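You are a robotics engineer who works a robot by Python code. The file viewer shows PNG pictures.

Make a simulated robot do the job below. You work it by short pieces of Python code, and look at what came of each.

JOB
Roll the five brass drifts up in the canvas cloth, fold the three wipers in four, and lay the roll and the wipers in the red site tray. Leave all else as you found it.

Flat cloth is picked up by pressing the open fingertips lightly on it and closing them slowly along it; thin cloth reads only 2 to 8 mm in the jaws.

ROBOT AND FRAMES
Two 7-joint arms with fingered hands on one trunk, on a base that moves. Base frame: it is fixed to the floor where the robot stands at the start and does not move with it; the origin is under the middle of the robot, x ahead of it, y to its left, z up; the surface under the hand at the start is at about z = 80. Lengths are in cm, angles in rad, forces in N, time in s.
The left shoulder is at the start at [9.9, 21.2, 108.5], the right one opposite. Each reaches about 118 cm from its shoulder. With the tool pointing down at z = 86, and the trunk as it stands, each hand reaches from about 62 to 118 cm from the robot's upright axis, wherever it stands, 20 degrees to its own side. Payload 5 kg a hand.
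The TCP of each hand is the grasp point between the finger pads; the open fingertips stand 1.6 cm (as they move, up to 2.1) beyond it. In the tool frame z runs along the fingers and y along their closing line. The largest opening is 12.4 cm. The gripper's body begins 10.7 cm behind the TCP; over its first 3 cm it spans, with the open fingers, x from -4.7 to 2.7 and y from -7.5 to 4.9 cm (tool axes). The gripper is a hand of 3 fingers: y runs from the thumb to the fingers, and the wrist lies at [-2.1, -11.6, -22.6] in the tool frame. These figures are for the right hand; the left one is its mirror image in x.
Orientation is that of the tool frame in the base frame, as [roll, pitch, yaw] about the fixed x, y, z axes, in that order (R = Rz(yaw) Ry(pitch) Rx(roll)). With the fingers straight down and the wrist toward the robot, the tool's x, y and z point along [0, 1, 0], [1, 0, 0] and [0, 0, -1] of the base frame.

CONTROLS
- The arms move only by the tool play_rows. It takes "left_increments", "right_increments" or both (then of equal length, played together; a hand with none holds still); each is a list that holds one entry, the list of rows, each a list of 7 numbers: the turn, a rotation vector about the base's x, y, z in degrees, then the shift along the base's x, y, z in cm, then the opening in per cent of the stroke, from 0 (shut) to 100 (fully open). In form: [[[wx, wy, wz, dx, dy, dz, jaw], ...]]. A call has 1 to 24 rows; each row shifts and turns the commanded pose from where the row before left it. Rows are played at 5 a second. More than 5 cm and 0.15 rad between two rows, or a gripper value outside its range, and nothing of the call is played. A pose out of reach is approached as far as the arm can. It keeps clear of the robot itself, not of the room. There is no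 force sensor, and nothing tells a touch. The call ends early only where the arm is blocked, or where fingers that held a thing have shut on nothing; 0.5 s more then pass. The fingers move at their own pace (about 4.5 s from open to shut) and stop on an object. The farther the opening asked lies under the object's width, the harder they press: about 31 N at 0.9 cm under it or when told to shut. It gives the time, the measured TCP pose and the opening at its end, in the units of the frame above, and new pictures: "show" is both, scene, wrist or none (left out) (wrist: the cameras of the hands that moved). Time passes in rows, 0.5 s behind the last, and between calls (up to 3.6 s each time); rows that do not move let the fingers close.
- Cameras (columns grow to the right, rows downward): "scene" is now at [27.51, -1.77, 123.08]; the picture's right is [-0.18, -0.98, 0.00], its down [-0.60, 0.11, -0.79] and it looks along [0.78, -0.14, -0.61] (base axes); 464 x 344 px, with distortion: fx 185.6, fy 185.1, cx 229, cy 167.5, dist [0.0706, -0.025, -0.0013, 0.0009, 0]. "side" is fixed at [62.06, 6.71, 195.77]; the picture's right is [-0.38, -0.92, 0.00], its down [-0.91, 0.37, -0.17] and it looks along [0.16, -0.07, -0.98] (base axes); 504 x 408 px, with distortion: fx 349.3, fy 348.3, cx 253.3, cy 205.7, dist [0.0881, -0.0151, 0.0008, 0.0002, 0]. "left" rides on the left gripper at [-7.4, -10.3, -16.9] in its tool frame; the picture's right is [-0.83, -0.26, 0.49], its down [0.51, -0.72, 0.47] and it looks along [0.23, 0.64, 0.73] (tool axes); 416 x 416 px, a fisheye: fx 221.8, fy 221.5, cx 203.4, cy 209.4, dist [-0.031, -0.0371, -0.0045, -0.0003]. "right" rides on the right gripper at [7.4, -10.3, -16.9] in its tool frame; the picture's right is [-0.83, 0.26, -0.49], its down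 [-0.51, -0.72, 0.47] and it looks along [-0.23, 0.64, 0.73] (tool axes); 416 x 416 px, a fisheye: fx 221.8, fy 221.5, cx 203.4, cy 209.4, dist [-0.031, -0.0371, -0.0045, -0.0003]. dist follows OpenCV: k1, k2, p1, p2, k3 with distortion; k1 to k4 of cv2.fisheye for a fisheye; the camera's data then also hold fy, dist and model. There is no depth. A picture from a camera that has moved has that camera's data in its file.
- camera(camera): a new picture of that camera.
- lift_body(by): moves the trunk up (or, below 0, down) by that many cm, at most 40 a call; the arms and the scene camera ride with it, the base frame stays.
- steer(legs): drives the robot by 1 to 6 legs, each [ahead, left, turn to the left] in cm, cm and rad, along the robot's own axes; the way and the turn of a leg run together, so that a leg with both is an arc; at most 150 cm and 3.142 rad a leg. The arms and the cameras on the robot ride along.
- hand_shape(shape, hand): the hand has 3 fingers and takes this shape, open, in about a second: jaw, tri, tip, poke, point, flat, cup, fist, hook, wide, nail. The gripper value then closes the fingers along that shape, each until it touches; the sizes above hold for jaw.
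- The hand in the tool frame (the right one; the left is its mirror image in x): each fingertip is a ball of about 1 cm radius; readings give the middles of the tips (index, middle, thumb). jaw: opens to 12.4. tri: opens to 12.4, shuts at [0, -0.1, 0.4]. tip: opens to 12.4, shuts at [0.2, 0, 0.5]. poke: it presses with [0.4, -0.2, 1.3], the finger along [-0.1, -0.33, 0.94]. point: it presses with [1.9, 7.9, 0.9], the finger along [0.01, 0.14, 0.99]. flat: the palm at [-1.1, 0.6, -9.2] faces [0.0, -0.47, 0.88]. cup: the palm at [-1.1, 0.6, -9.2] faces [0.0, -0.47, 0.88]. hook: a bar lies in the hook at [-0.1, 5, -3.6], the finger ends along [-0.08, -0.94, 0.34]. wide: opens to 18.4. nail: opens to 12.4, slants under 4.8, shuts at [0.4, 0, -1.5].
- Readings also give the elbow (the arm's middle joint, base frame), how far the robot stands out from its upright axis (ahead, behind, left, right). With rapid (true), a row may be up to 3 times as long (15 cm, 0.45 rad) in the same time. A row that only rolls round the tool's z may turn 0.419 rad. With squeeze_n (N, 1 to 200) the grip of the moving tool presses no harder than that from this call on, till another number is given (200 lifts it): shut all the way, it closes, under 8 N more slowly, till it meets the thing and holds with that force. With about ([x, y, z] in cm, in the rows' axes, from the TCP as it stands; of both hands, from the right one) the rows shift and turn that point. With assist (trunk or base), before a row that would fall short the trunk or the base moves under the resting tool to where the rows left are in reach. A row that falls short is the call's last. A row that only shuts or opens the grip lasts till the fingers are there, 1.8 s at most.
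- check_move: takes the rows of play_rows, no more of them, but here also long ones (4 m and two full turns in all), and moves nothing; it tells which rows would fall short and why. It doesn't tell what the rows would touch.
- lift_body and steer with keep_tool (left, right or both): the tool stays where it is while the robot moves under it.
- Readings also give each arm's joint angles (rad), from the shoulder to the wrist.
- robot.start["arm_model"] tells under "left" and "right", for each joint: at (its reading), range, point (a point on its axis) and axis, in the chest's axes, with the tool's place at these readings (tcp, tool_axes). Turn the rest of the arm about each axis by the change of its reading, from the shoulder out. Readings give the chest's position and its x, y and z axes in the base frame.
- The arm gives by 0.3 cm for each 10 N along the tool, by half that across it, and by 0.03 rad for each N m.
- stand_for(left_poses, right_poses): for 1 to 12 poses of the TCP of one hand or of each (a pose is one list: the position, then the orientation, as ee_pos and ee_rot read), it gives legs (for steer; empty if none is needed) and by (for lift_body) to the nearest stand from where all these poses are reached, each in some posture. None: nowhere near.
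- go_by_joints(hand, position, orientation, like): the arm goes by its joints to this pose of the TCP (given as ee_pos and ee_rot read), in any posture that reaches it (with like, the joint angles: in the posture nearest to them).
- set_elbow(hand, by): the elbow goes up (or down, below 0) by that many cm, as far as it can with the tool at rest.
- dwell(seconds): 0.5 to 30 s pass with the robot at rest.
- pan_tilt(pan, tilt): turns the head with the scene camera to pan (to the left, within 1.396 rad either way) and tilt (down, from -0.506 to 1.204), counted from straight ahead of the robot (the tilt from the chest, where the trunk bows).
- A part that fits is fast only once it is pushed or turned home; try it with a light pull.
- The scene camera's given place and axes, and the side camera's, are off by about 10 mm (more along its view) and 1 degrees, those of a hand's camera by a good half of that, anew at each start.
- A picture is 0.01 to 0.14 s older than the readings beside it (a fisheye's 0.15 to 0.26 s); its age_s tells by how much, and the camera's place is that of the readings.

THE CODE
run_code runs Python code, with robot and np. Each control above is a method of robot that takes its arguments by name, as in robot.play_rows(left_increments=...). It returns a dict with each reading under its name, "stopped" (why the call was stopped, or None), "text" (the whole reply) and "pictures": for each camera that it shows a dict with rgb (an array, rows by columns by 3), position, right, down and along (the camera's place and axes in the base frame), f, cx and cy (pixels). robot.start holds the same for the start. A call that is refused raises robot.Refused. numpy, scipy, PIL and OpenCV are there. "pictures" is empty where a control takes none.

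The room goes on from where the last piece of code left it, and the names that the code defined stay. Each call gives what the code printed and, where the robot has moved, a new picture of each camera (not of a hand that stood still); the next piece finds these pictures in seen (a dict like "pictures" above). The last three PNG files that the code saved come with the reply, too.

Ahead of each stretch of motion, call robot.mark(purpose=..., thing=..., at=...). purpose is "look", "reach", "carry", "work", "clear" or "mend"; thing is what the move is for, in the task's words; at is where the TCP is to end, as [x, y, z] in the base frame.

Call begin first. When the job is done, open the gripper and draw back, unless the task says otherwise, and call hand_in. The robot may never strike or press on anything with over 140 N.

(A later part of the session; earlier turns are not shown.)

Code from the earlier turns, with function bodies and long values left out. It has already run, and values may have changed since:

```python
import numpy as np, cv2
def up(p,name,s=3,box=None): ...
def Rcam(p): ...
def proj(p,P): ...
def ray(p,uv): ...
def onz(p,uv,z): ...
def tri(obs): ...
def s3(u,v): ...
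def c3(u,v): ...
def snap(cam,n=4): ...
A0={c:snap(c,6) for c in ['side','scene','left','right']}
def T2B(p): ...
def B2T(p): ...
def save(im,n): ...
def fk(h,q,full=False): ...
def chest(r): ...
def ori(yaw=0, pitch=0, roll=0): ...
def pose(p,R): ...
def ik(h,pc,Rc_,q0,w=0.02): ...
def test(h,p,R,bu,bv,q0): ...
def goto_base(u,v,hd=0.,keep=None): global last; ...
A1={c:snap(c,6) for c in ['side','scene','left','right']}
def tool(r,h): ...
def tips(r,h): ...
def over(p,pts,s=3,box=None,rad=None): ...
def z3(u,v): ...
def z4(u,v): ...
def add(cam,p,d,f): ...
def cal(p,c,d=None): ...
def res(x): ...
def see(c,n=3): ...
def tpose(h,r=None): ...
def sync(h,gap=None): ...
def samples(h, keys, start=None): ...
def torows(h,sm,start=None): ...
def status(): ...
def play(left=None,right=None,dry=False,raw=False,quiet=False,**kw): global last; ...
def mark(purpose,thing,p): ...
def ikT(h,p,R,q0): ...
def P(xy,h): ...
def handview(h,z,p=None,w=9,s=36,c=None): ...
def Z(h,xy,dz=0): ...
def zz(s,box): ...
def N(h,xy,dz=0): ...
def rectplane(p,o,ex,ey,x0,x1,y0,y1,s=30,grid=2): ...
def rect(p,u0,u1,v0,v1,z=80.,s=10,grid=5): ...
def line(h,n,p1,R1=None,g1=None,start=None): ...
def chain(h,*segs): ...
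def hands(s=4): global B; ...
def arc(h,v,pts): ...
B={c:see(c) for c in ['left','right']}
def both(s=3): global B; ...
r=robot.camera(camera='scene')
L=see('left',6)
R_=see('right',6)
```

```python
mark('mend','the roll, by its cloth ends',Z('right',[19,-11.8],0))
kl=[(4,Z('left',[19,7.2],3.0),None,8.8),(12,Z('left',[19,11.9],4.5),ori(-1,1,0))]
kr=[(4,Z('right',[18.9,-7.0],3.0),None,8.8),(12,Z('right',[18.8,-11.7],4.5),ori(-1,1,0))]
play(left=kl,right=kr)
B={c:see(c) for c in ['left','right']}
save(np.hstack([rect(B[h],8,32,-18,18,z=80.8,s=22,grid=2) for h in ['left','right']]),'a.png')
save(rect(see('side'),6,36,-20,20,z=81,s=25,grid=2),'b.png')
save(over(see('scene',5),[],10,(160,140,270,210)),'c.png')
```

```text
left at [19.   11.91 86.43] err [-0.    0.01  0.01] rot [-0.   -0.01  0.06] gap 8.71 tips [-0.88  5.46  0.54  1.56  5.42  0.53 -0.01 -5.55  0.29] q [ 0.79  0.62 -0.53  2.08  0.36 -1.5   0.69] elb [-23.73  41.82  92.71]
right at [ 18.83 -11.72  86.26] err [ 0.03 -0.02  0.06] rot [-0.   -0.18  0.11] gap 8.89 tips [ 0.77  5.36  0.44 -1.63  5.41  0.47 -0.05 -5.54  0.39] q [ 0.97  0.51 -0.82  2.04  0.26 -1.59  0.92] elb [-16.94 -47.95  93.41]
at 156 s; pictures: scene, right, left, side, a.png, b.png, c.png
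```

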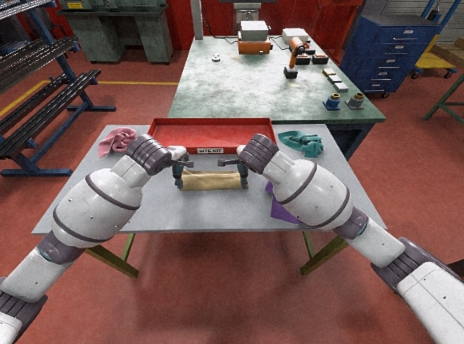

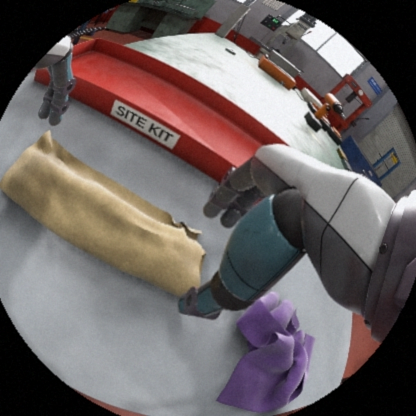

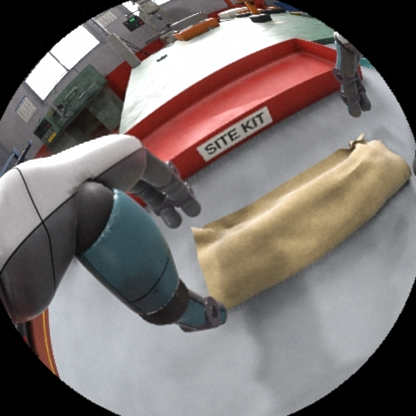

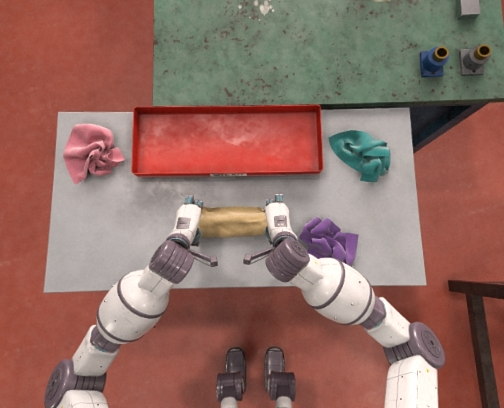

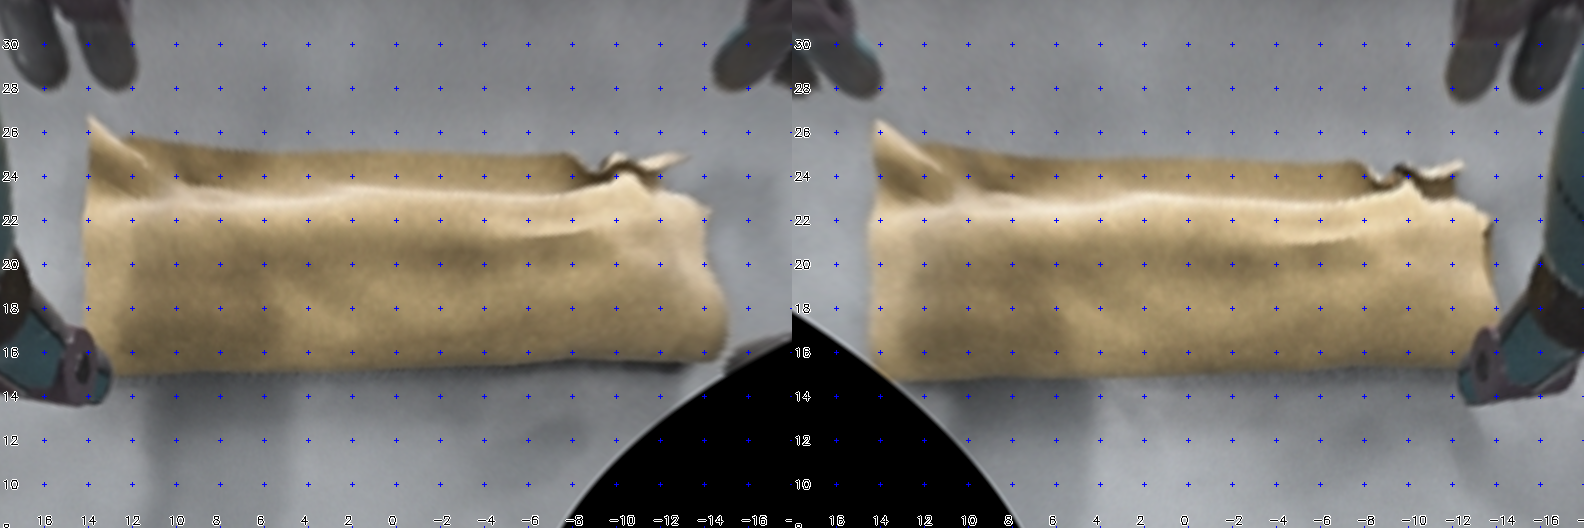

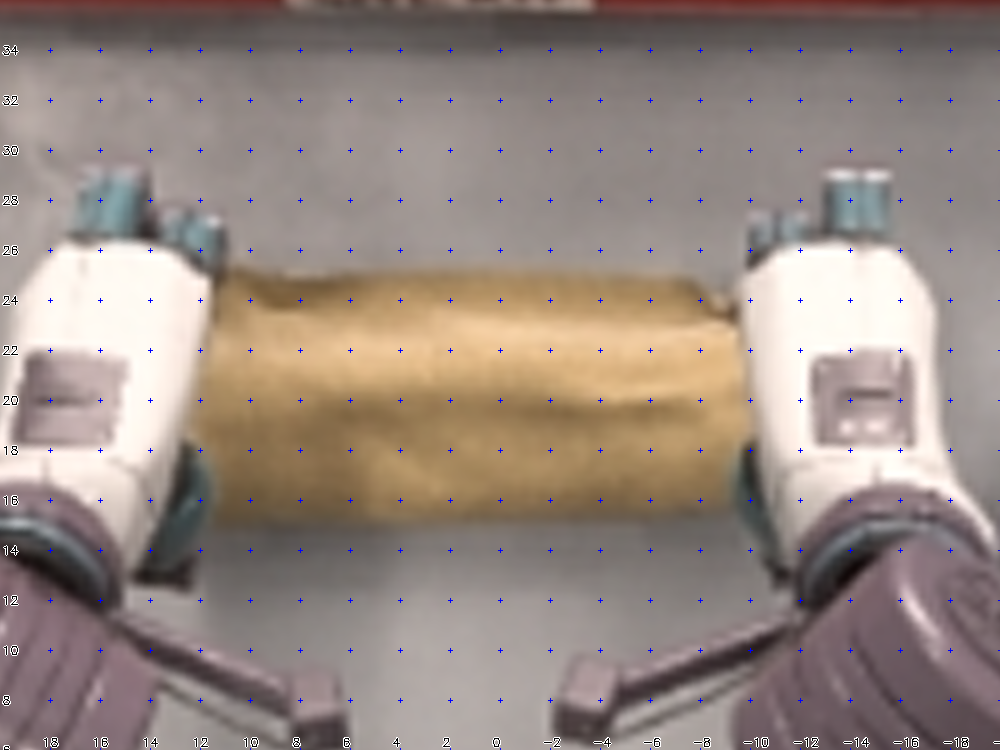

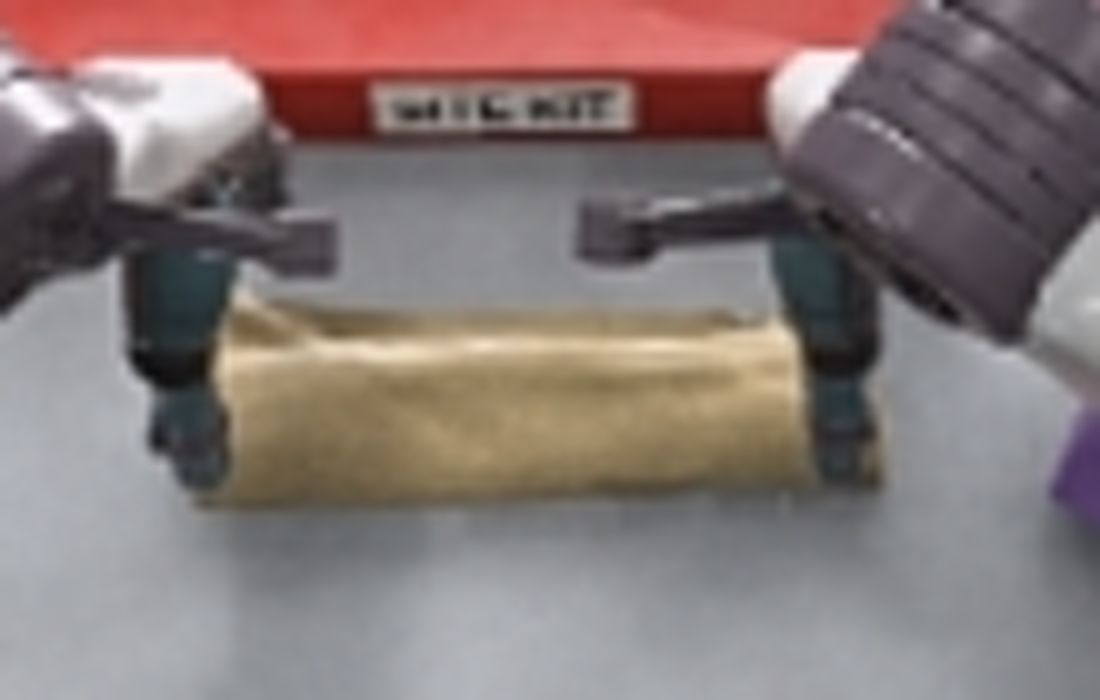

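```python
mark('reach','the roll, by its cloth ends',Z('right',[18.9,-11.6],-.2))
play(left=[(6,Z('left',[19,11.9],-.1))],right=[(6,Z('right',[18.9,-11.6],-.2))])
play(left=chain('left',(18,Z('left',[19,11.5],-.1),None,0),(4,None)),right=chain('right',(18,Z('right',[18.9,-11.2],-.2),None,0),(4,None)),raw=True,squeeze_n=200)
both()
```

```text
left at [19.04 11.87 81.91] err [ 0.04 -0.03  0.09] rot [ 0.06 -0.12 -0.  ] gap 8.71 tips [-0.88  5.46  0.54  1.56  5.42  0.53 -0.01 -5.55  0.29] q [ 0.74  0.62 -0.55  2.03  0.31 -1.41  0.69] elb [-25.54  41.44  91.61]
right at [ 18.91 -11.63  81.69] err [ 0.01 -0.03  0.19] rot [-0.   -0.01  0.17] gap 8.91 tips [ 0.77  5.36  0.44 -1.63  5.41  0.47 -0.05 -5.54  0.39] q [ 0.93  0.51 -0.85  1.99  0.21 -1.51  0.93] elb [-18.48 -48.01  92.4 ]
left at [19.   11.52 82.01] err [0.   0.02 0.19] rot [-0.06 -0.24 -0.  ] gap 0.24 tips [-1.34  1.41  0.45  1.48  0.62  0.24 -0.26 -0.37  0.11] q [ 0.74  0.61 -0.55  2.04  0.31 -1.41  0.7 ] elb [-25.42  41.17  91.52]
right at [ 19.   -11.29  81.64] err [ 0.1  -0.09  0.14] rot [ 0.11 -0.41  0.06] gap 0.51 tips [ 1.36  1.16  0.5  -1.49  0.92  0.19 -0.01 -0.3   0.04] q [ 0.93  0.5  -0.85  1.98  0.2  -1.51  0.94] elb [-18.4  -47.76  92.21]
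at 165 s; pictures: scene, right, left, side, a.png
```

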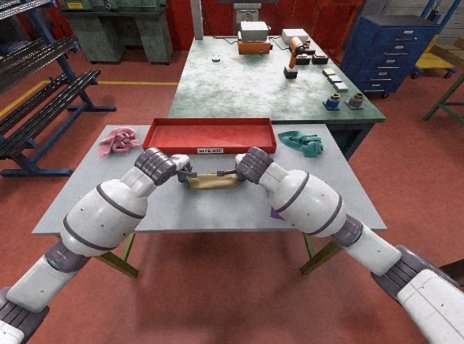

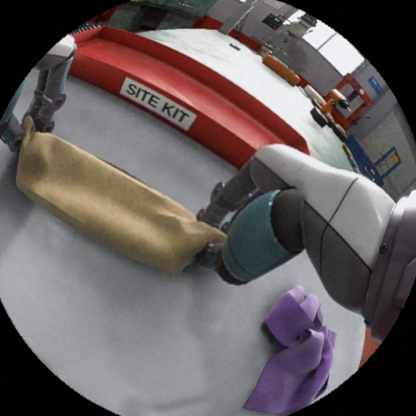

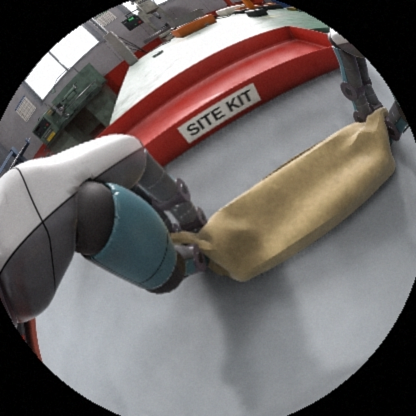

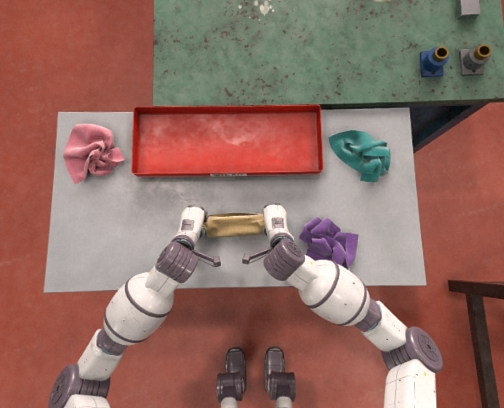

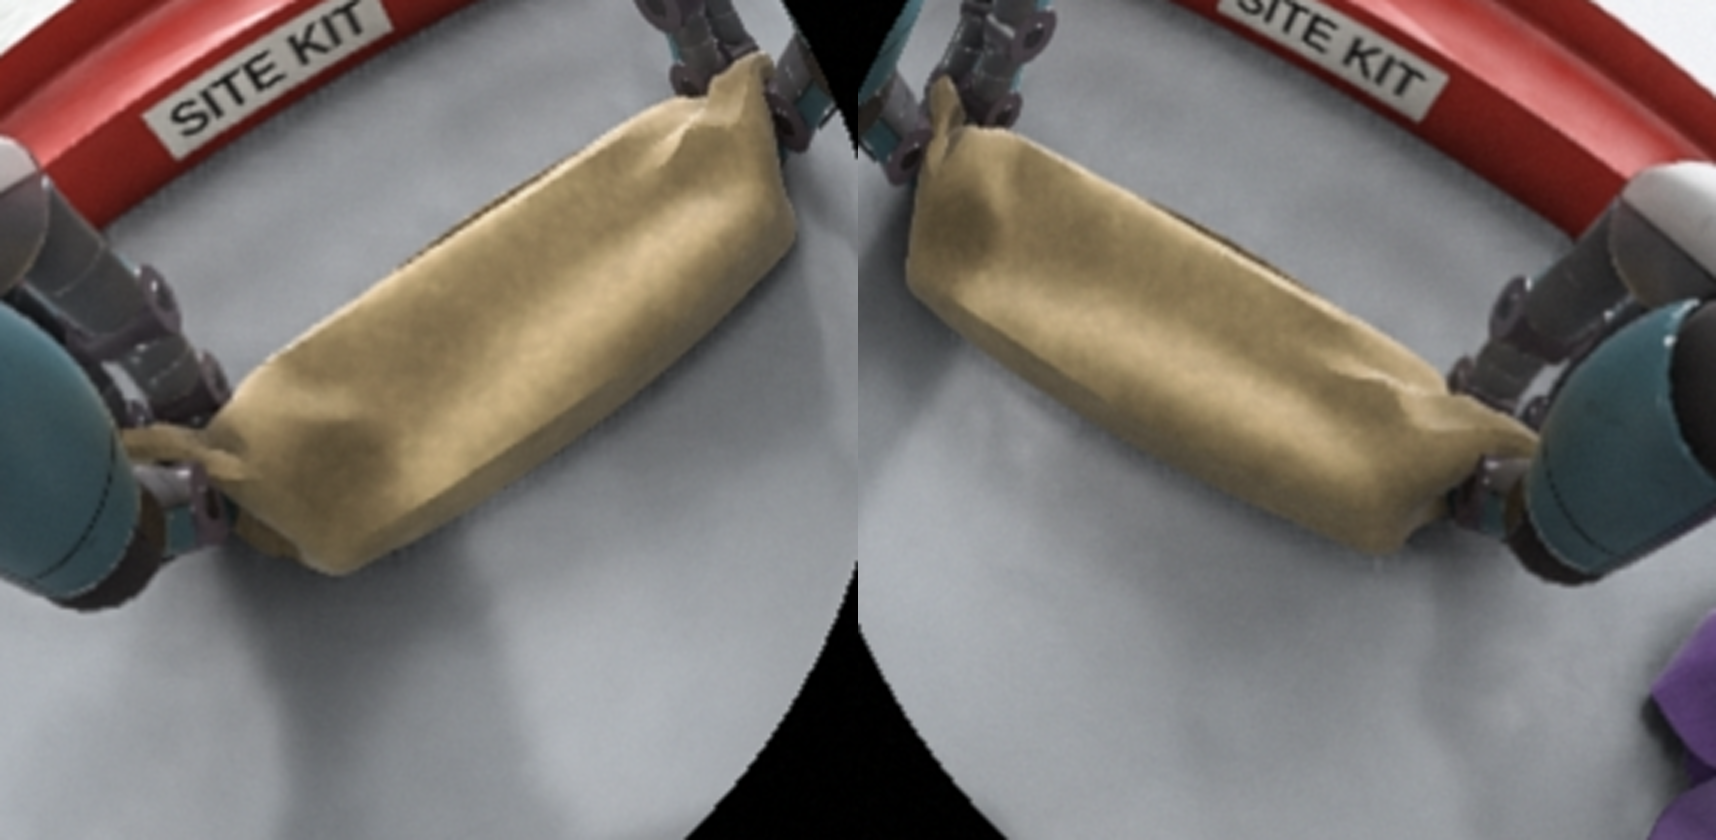

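```python
mark('work','the roll: turn it onto its loose end',Z('right',[25,-11.2],1.5))
play(left=[(10,Z('left',[19,11.3],4.2))],right=[(10,Z('right',[18.9,-11.0],4.1))])
both()
save(over(see('scene',5),[],10,(160,140,270,210)),'c.png')
```

```text
left at [19.03 11.28 86.09] err [ 0.03 -0.02 -0.03] rot [-0.   -0.01  0.06] gap 0.0 tips [-0.41  1.61  0.55  1.64  0.65  0.32 -0.01 -0.32  0.03] q [ 0.79  0.62 -0.55  2.08  0.35 -1.5   0.7 ] elb [-23.5   41.47  92.5 ]
right at [ 19.04 -10.93  85.8 ] err [0.14 0.07 0.  ] rot [-0.   -0.18  0.17] gap 0.44 tips [ 1.36  1.16  0.5  -1.56  0.82  0.28 -0.06 -0.27 -0.02] q [ 0.98  0.49 -0.84  2.03  0.25 -1.59  0.93] elb [-16.61 -47.39  93.32]
at 168 s; pictures: scene, right, left, side, a.png, c.png
```

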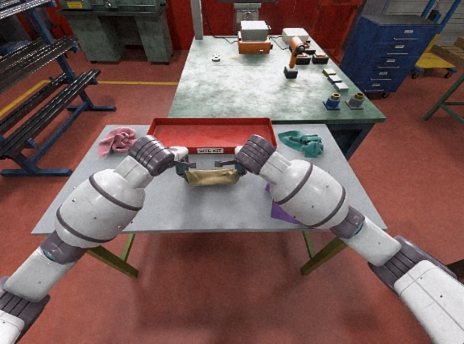

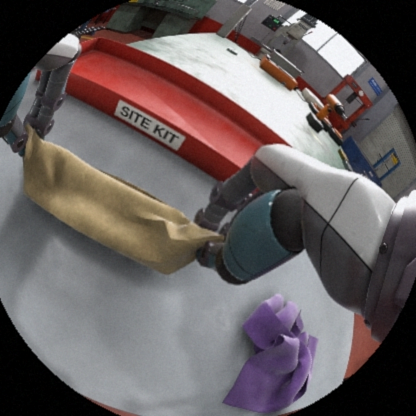

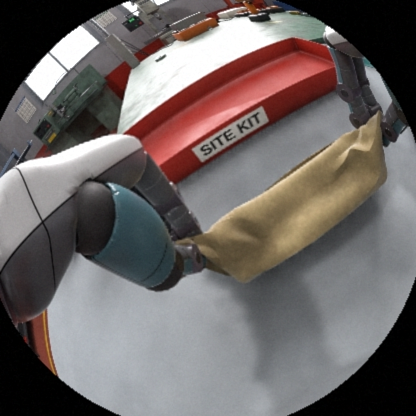

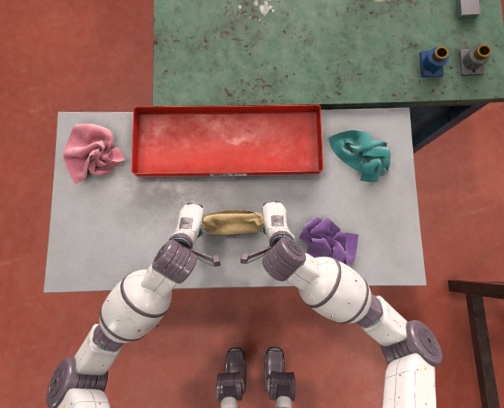

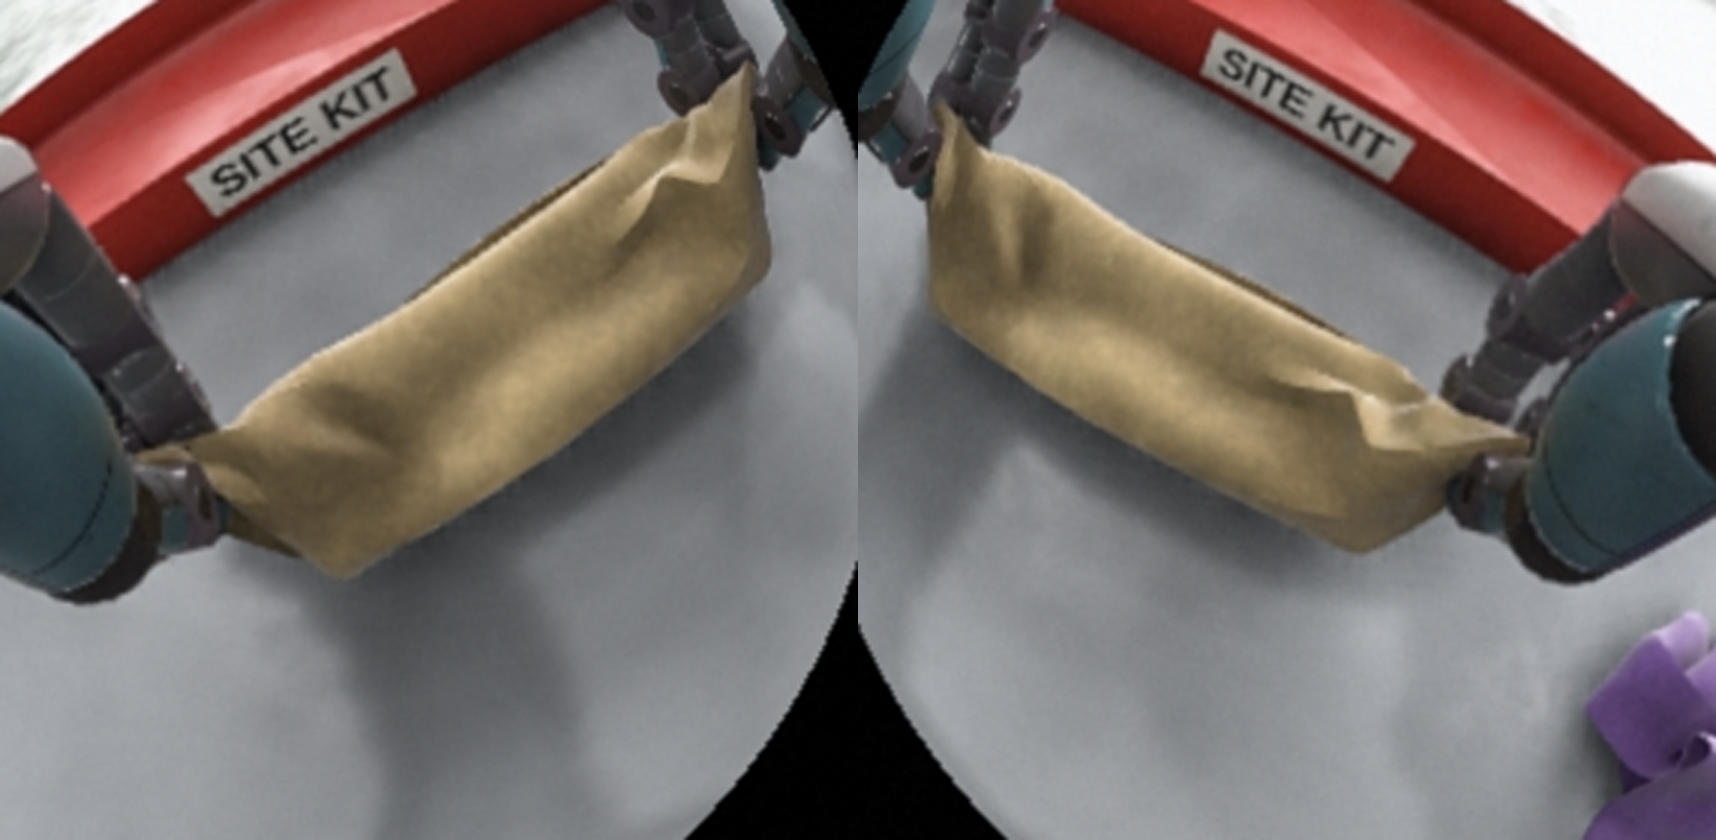

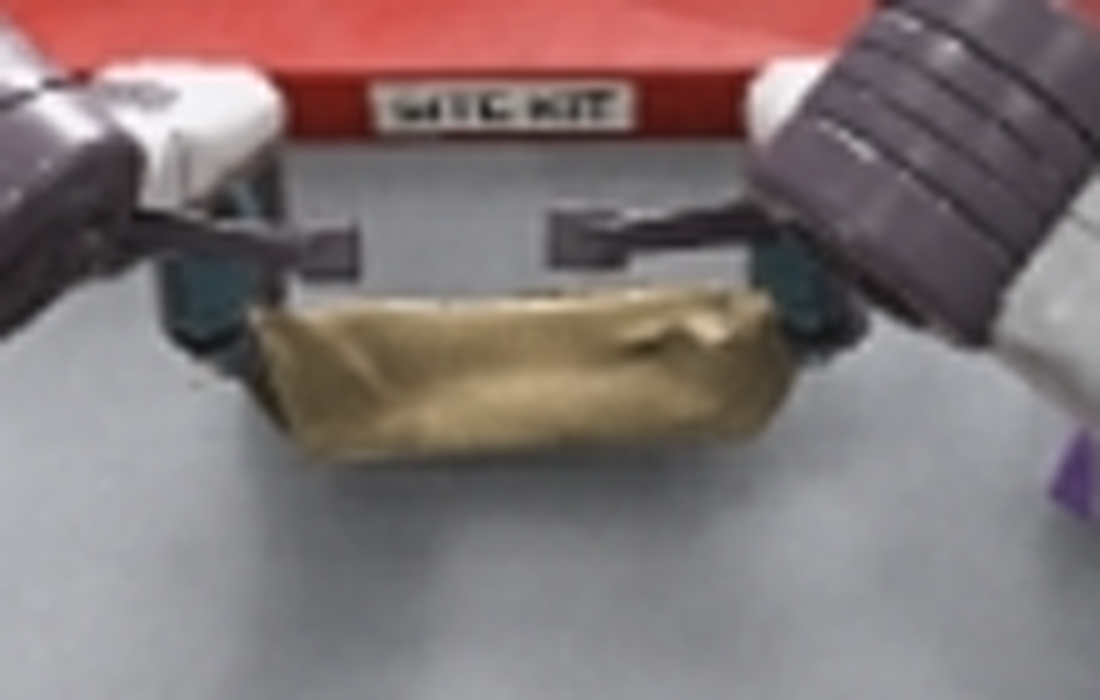

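```python
kl=[(4,Z('left',[20.3,11.3],2.8),ori(-1,-12)),(5,Z('left',[23.3,11.3],1.7),ori(-1,-28)),(5,Z('left',[25.2,11.3],.9),ori(-1,-35))]
kr=[(4,Z('right',[20.2,-11.0],2.7),ori(-1,-12)),(5,Z('right',[23.2,-11.0],1.6),ori(-1,-28)),(5,Z('right',[25.1,-11.0],.8),ori(-1,-35))]
def reach_ok(left=None,right=None,raw=False):
    sm={h:(k if raw else samples(h,k)) for h,k in [('left',left),('right',right)] if k}
    N_=max(len(s) for s in sm.values())
    for h in sm: sm[h]=list(sm[h])+[sm[h][-1]]*(N_-len(sm[h]))
    ix=np.unique(np.linspace(0,N_-1,min(N_,24)).round().astype(int))
    t=robot.check_move(**{h+'_increments':[torows(h,[sm[h][i] for i in ix])] for h in sm})['text']
    if 'every row is in reach' not in t: print(t);return False
    return True
def go(left=None,right=None,raw=False,**kw):
    assert reach_ok(left,right,raw),'out of reach'
    return play(left=left,right=right,raw=raw,**kw)
go(kl,kr)
both()
save(rect(see('side'),6,36,-20,20,z=81,s=25,grid=2),'b.png')
save(over(see('scene',5),[],10,(160,140,270,210)),'c.png')
```

```text
left at [25.14 11.26 82.94] err [-0.06 -0.04  0.12] rot [ 0.    0.21 -0.06] gap 0.0 tips [-0.41  1.61  0.55  1.64  0.65  0.32 -0.01 -0.32  0.03] q [ 1.13  0.41 -0.6   1.45  0.69 -1.85  0.49] elb [-9.75 32.37 97.18]
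right at [ 25.12 -11.05  82.63] err [ 0.02 -0.05  0.13] rot [-0.12 -0.3   0.23] gap 0.44 tips [ 1.36  1.16  0.5  -1.56  0.82  0.28 -0.06 -0.27 -0.02] q [ 1.21  0.29 -0.76  1.41  0.7  -1.82  0.68] elb [ -6.7  -38.37  98.11]
at 171 s; pictures: scene, right, left, side, a.png, b.png, c.png
```

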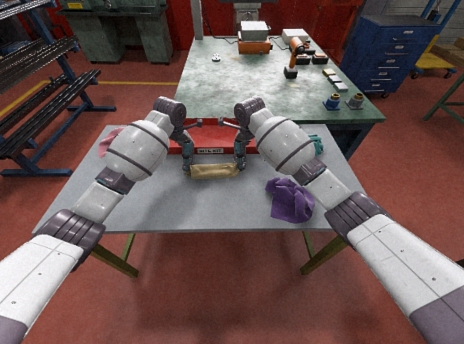

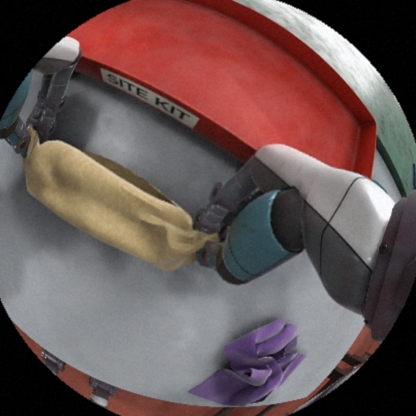

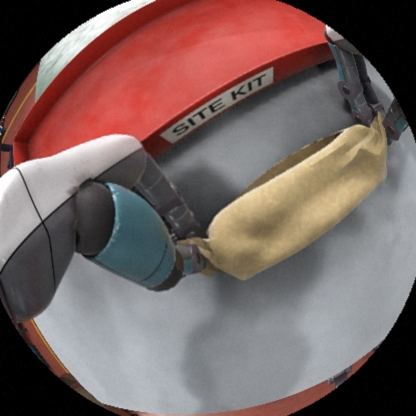

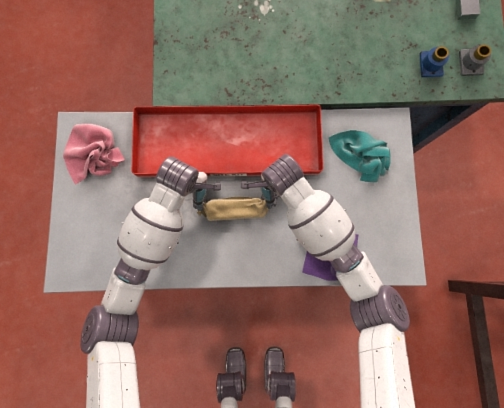

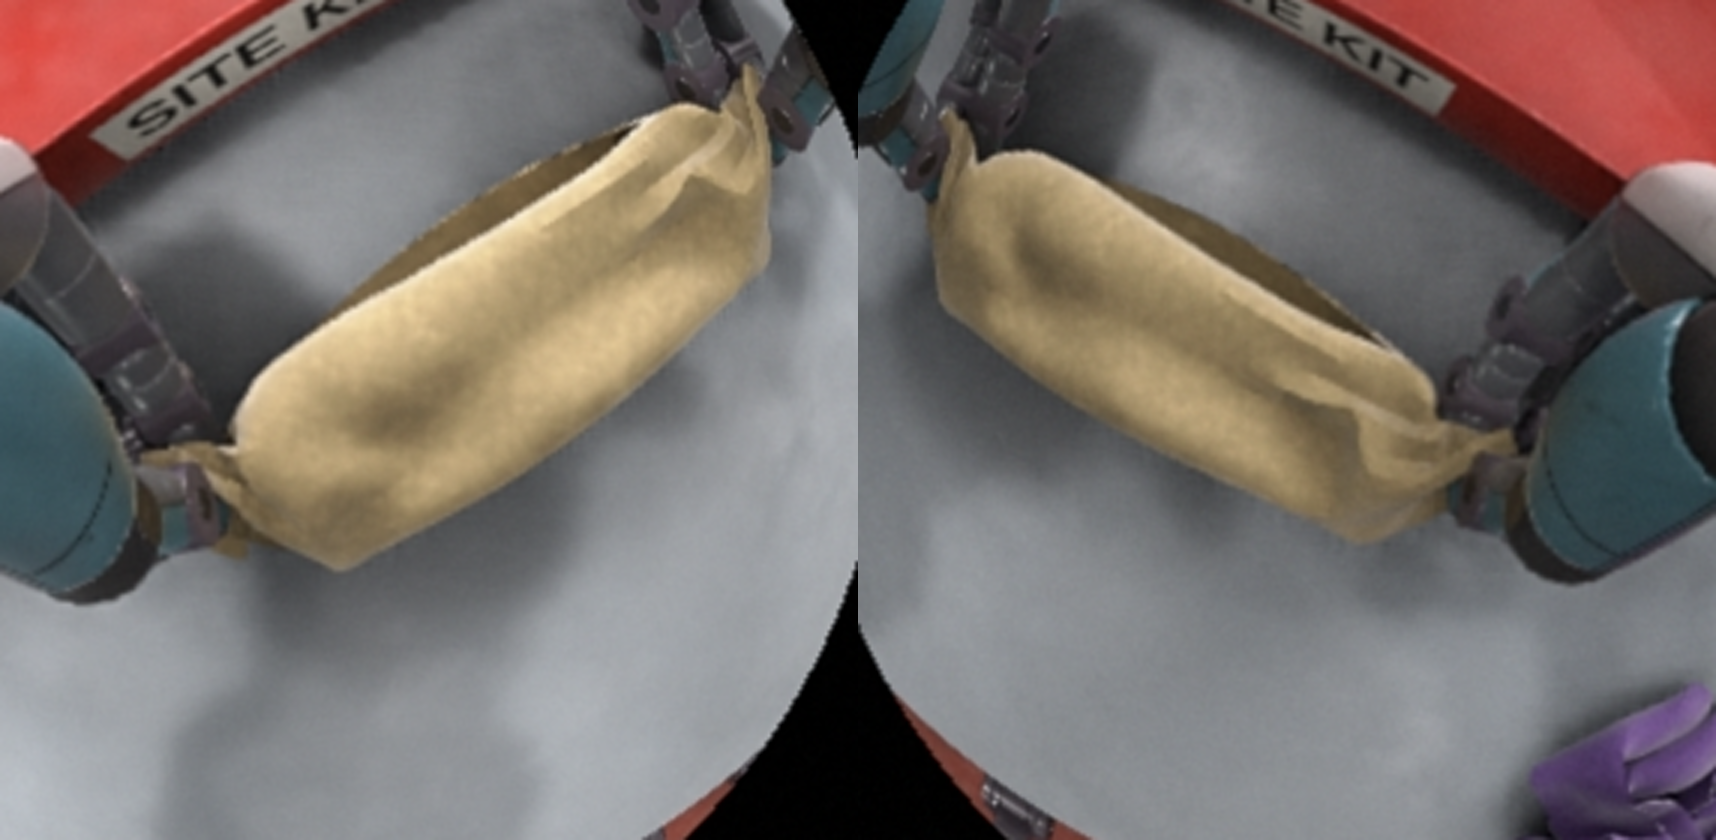

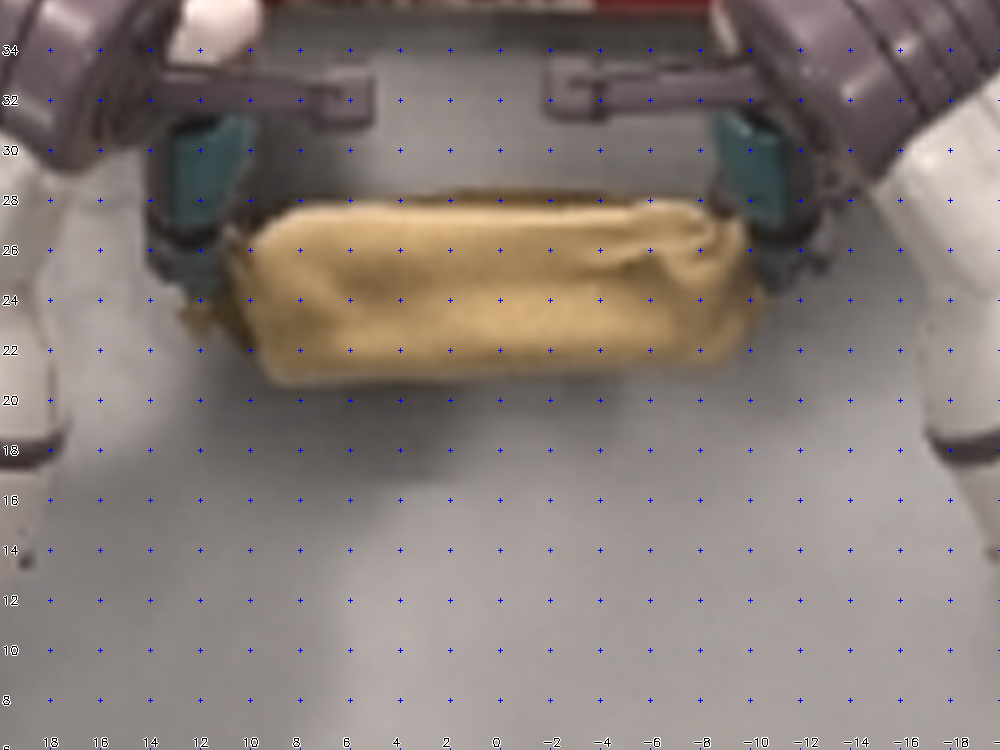

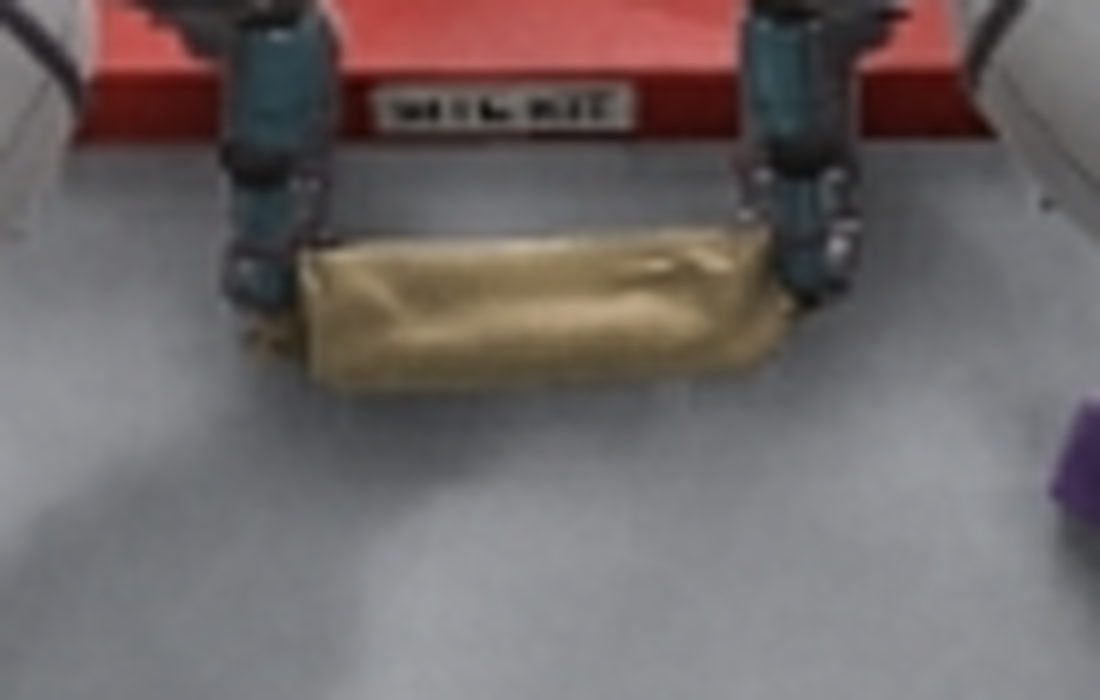

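```python
status()
mark('clear','the roll',Z('right',[20,-20],10))
go(chain('left',(5,Z('left',[25.0,11.5],1.5),ori(-1,-30),2.6)),chain('right',(5,Z('right',[24.9,-11.2],1.4),ori(-1,-30),2.6)),raw=True,quiet=True)
go([(4,Z('left',[24.5,13.5],5.5),ori(-1,-18),4),(7,Z('left',[17,12],11),ori(-10,0))],[(4,Z('right',[24.4,-13.2],5.5),ori(-1,-18),4),(7,Z('right',[17,-27],11),ori(15,0))])
B={c:see(c,5) for c in ['left','right','side','scene']}
save(np.hstack([rect(B[h],12,36,-18,18,z=81,s=20,grid=2) for h in ['left','right']]),'a.png')
save(np.hstack([rect(cal(A0['right'],'right'),-2,25,-44,-16,z=80.5,s=26,grid=2),rect(B['right'],-2,25,-44,-16,z=80.5,s=26,grid=2)]),'b.png')
save(np.hstack([rect(cal(A0['scene'],'scene'),-2,25,-44,-16,z=80.5,s=26,grid=2),rect(cal(A1['scene'],'scene'),-2,25,-44,-16,z=80.5,s=26,grid=2)]),'c.png')
```

```text
left at [25.14 11.26 82.94] err [-0.06 -0.04  0.12] rot [ 0.    0.21 -0.06] gap 0.0 tips [-0.41  1.61  0.55  1.64  0.65  0.32 -0.01 -0.32  0.03] q [ 1.13  0.41 -0.6   1.45  0.69 -1.85  0.49] elb [-9.75 32.37 97.18]
right at [ 25.12 -11.05  82.63] err [ 0.02 -0.05  0.13] rot [-0.12 -0.3   0.23] gap 0.44 tips [ 1.36  1.16  0.5  -1.56  0.82  0.28 -0.06 -0.27 -0.02] q [ 1.21  0.29 -0.76  1.41  0.7  -1.82  0.68] elb [ -6.7  -38.37  98.11]
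left at [16.92 12.05 92.95] err [-0.08  0.05  0.03] rot [-0.13 -0.07  0.06] gap 3.85 tips [-0.89  3.01  0.45  1.56  2.96  0.44  0.02 -3.1   0.4 ] q [ 0.85  0.67 -0.47  2.17  0.55 -1.57  0.57] elb [-22.23  43.7   94.99]
right at [ 17.04 -27.02  92.75] err [ 0.04 -0.02  0.05] rot [-0.22 -0.27  0.16] gap 3.89 tips [ 0.93  2.98  0.56 -1.6   2.96  0.54  0.04 -3.06  0.36] q [ 0.89  0.82 -0.54  2.15  0.7  -1.41  0.54] elb [-23.58 -60.84 100.  ]
at 175 s; pictures: scene, right, left, side, a.png, b.png, c.png
```

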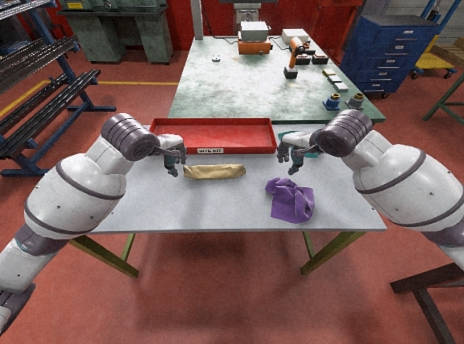

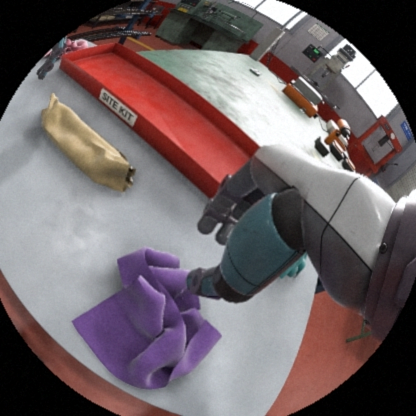

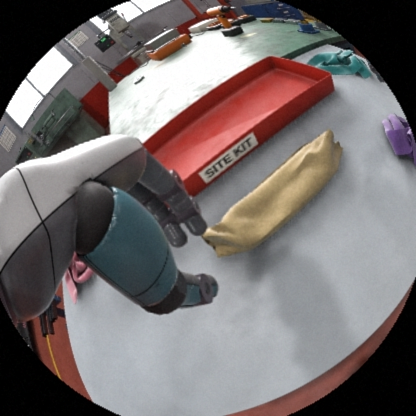

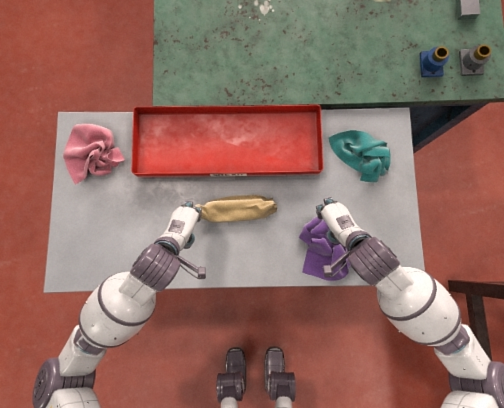

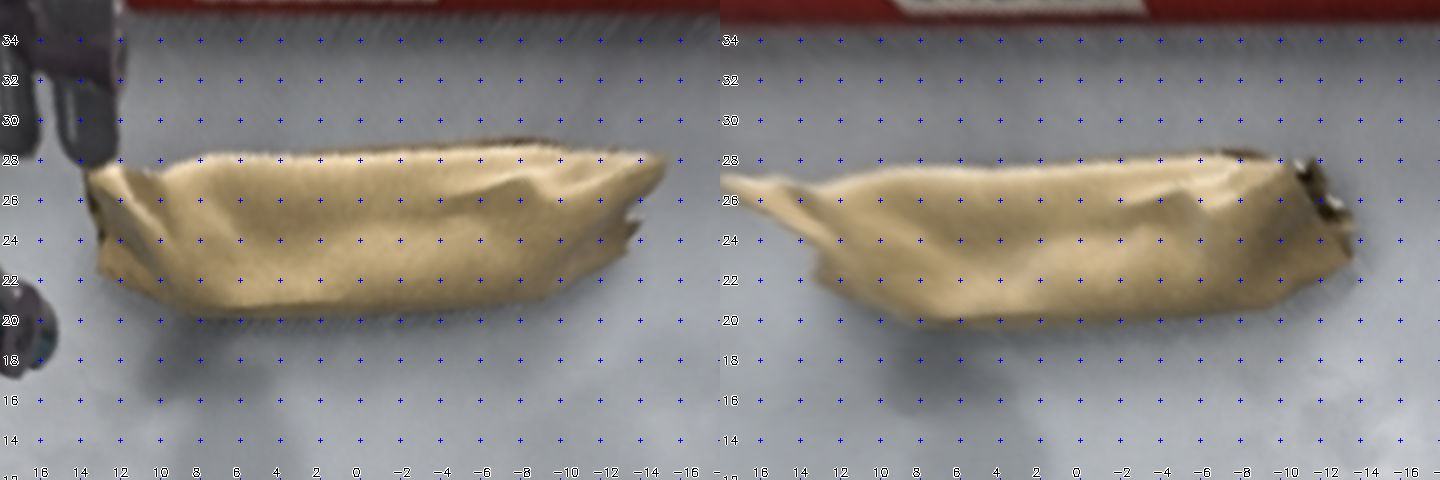

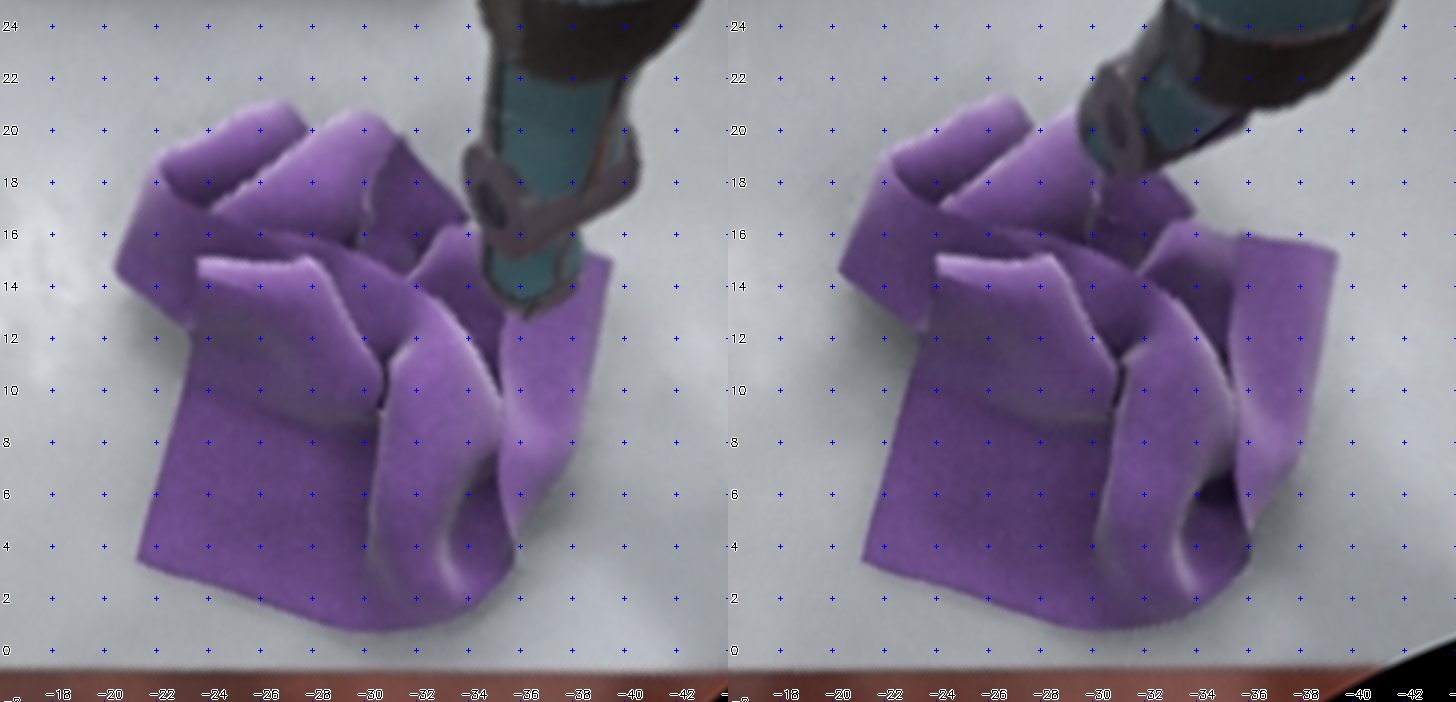

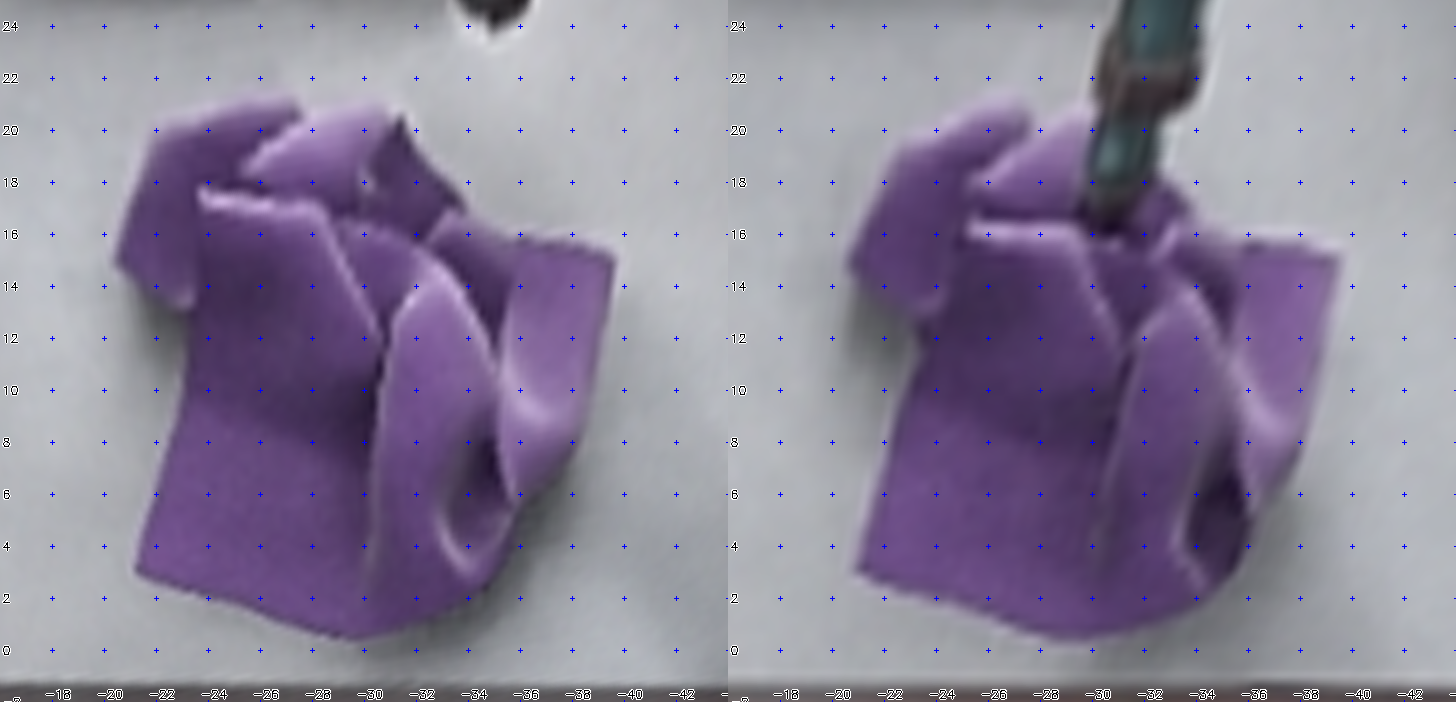

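```python
def dirv(y): return np.array([np.cos(np.radians(y)),np.sin(np.radians(y))])
def corner_tcp(c,yaw,inset,gap): return np.array(c,float)+dirv(yaw)*(inset+gap/2+1.15)
tl=corner_tcp([3.4,-21.2],-62,1.0,3.3);tr=corner_tcp([15.1,-39.5],142,.8,3.0);print(tl,tr)
mark('reach','purple wiper, two corners',Z('right',tr,0))
kl=[(12,Z('left',tl+[0,4],7.5),ori(-58,2),3.3),(7,Z('left',tl,2.6),ori(-62,2))]
kr=[(15,Z('right',tr+[1,-1],7.5),ori(135,2),3.0),(4,Z('right',tr,3.6),ori(142,2))]
play(kl,kr,dry=True)
```

```text
[  5.18 -24.56] [ 12.38 -37.38]
left 19 rows, max step 4.14 0.07
right 19 rows, max step 1.4 0.14
every row is in reach
left fingertips at the last pose, as now bent (base frame): [[53.8, -13.8, 84.1], [56.3, -13.4, 84.1], [54.0, -7.6, 84.0]]
right fingertips at the last pose, as now bent (base frame): [[54.2, -23.1, 84.9], [56.4, -21.9, 84.9], [58.1, -27.9, 84.8]]
at 175 s; pictures: scene, side
```

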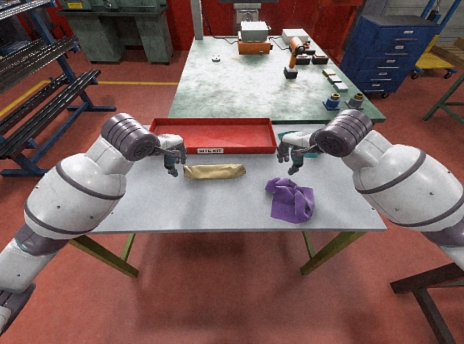

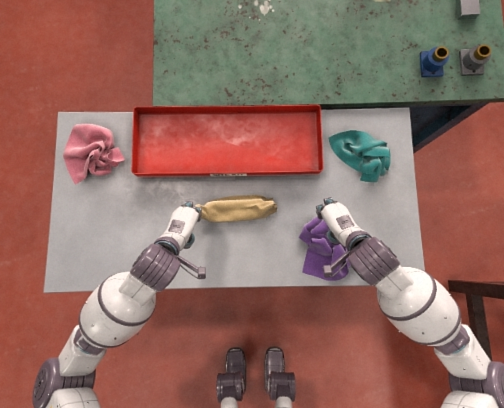

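```python
play(kl,kr)
B={c:see(c) for c in ['left','right']}
save(np.hstack([handview('left',80.2,B['left'],w=9,s=36),handview('right',80.6,B['right'],w=9,s=36)]),'a.png')
save(np.hstack([over(B['left'],[],3,(100,120,350,380)),over(B['right'],[],3,(60,120,310,380))]),'b.png')
```

```text
left at [  5.23 -24.59  84.54] err [ 0.04 -0.04  0.02] rot [0.27 0.14 0.09] gap 3.19 tips [-0.76  2.61  0.48  1.61  2.64  0.51  0.06 -2.67  0.41] q [ 0.95  0.26 -0.98  2.    0.59 -1.36  0.12] elb [-15.37  24.5   89.49]
right at [ 12.44 -37.42  85.33] err [ 0.06 -0.04  0.03] rot [0.22 0.1  0.14] gap 2.95 tips [ 0.99  2.51  0.48 -1.6   2.45  0.51 -0.07 -2.58  0.41] q [ 1.25  0.89 -0.95  1.55  1.79 -1.82 -1.88] elb [-16.46 -62.37 108.59]
at 179 s; pictures: scene, right, left, side, a.png, b.png
```

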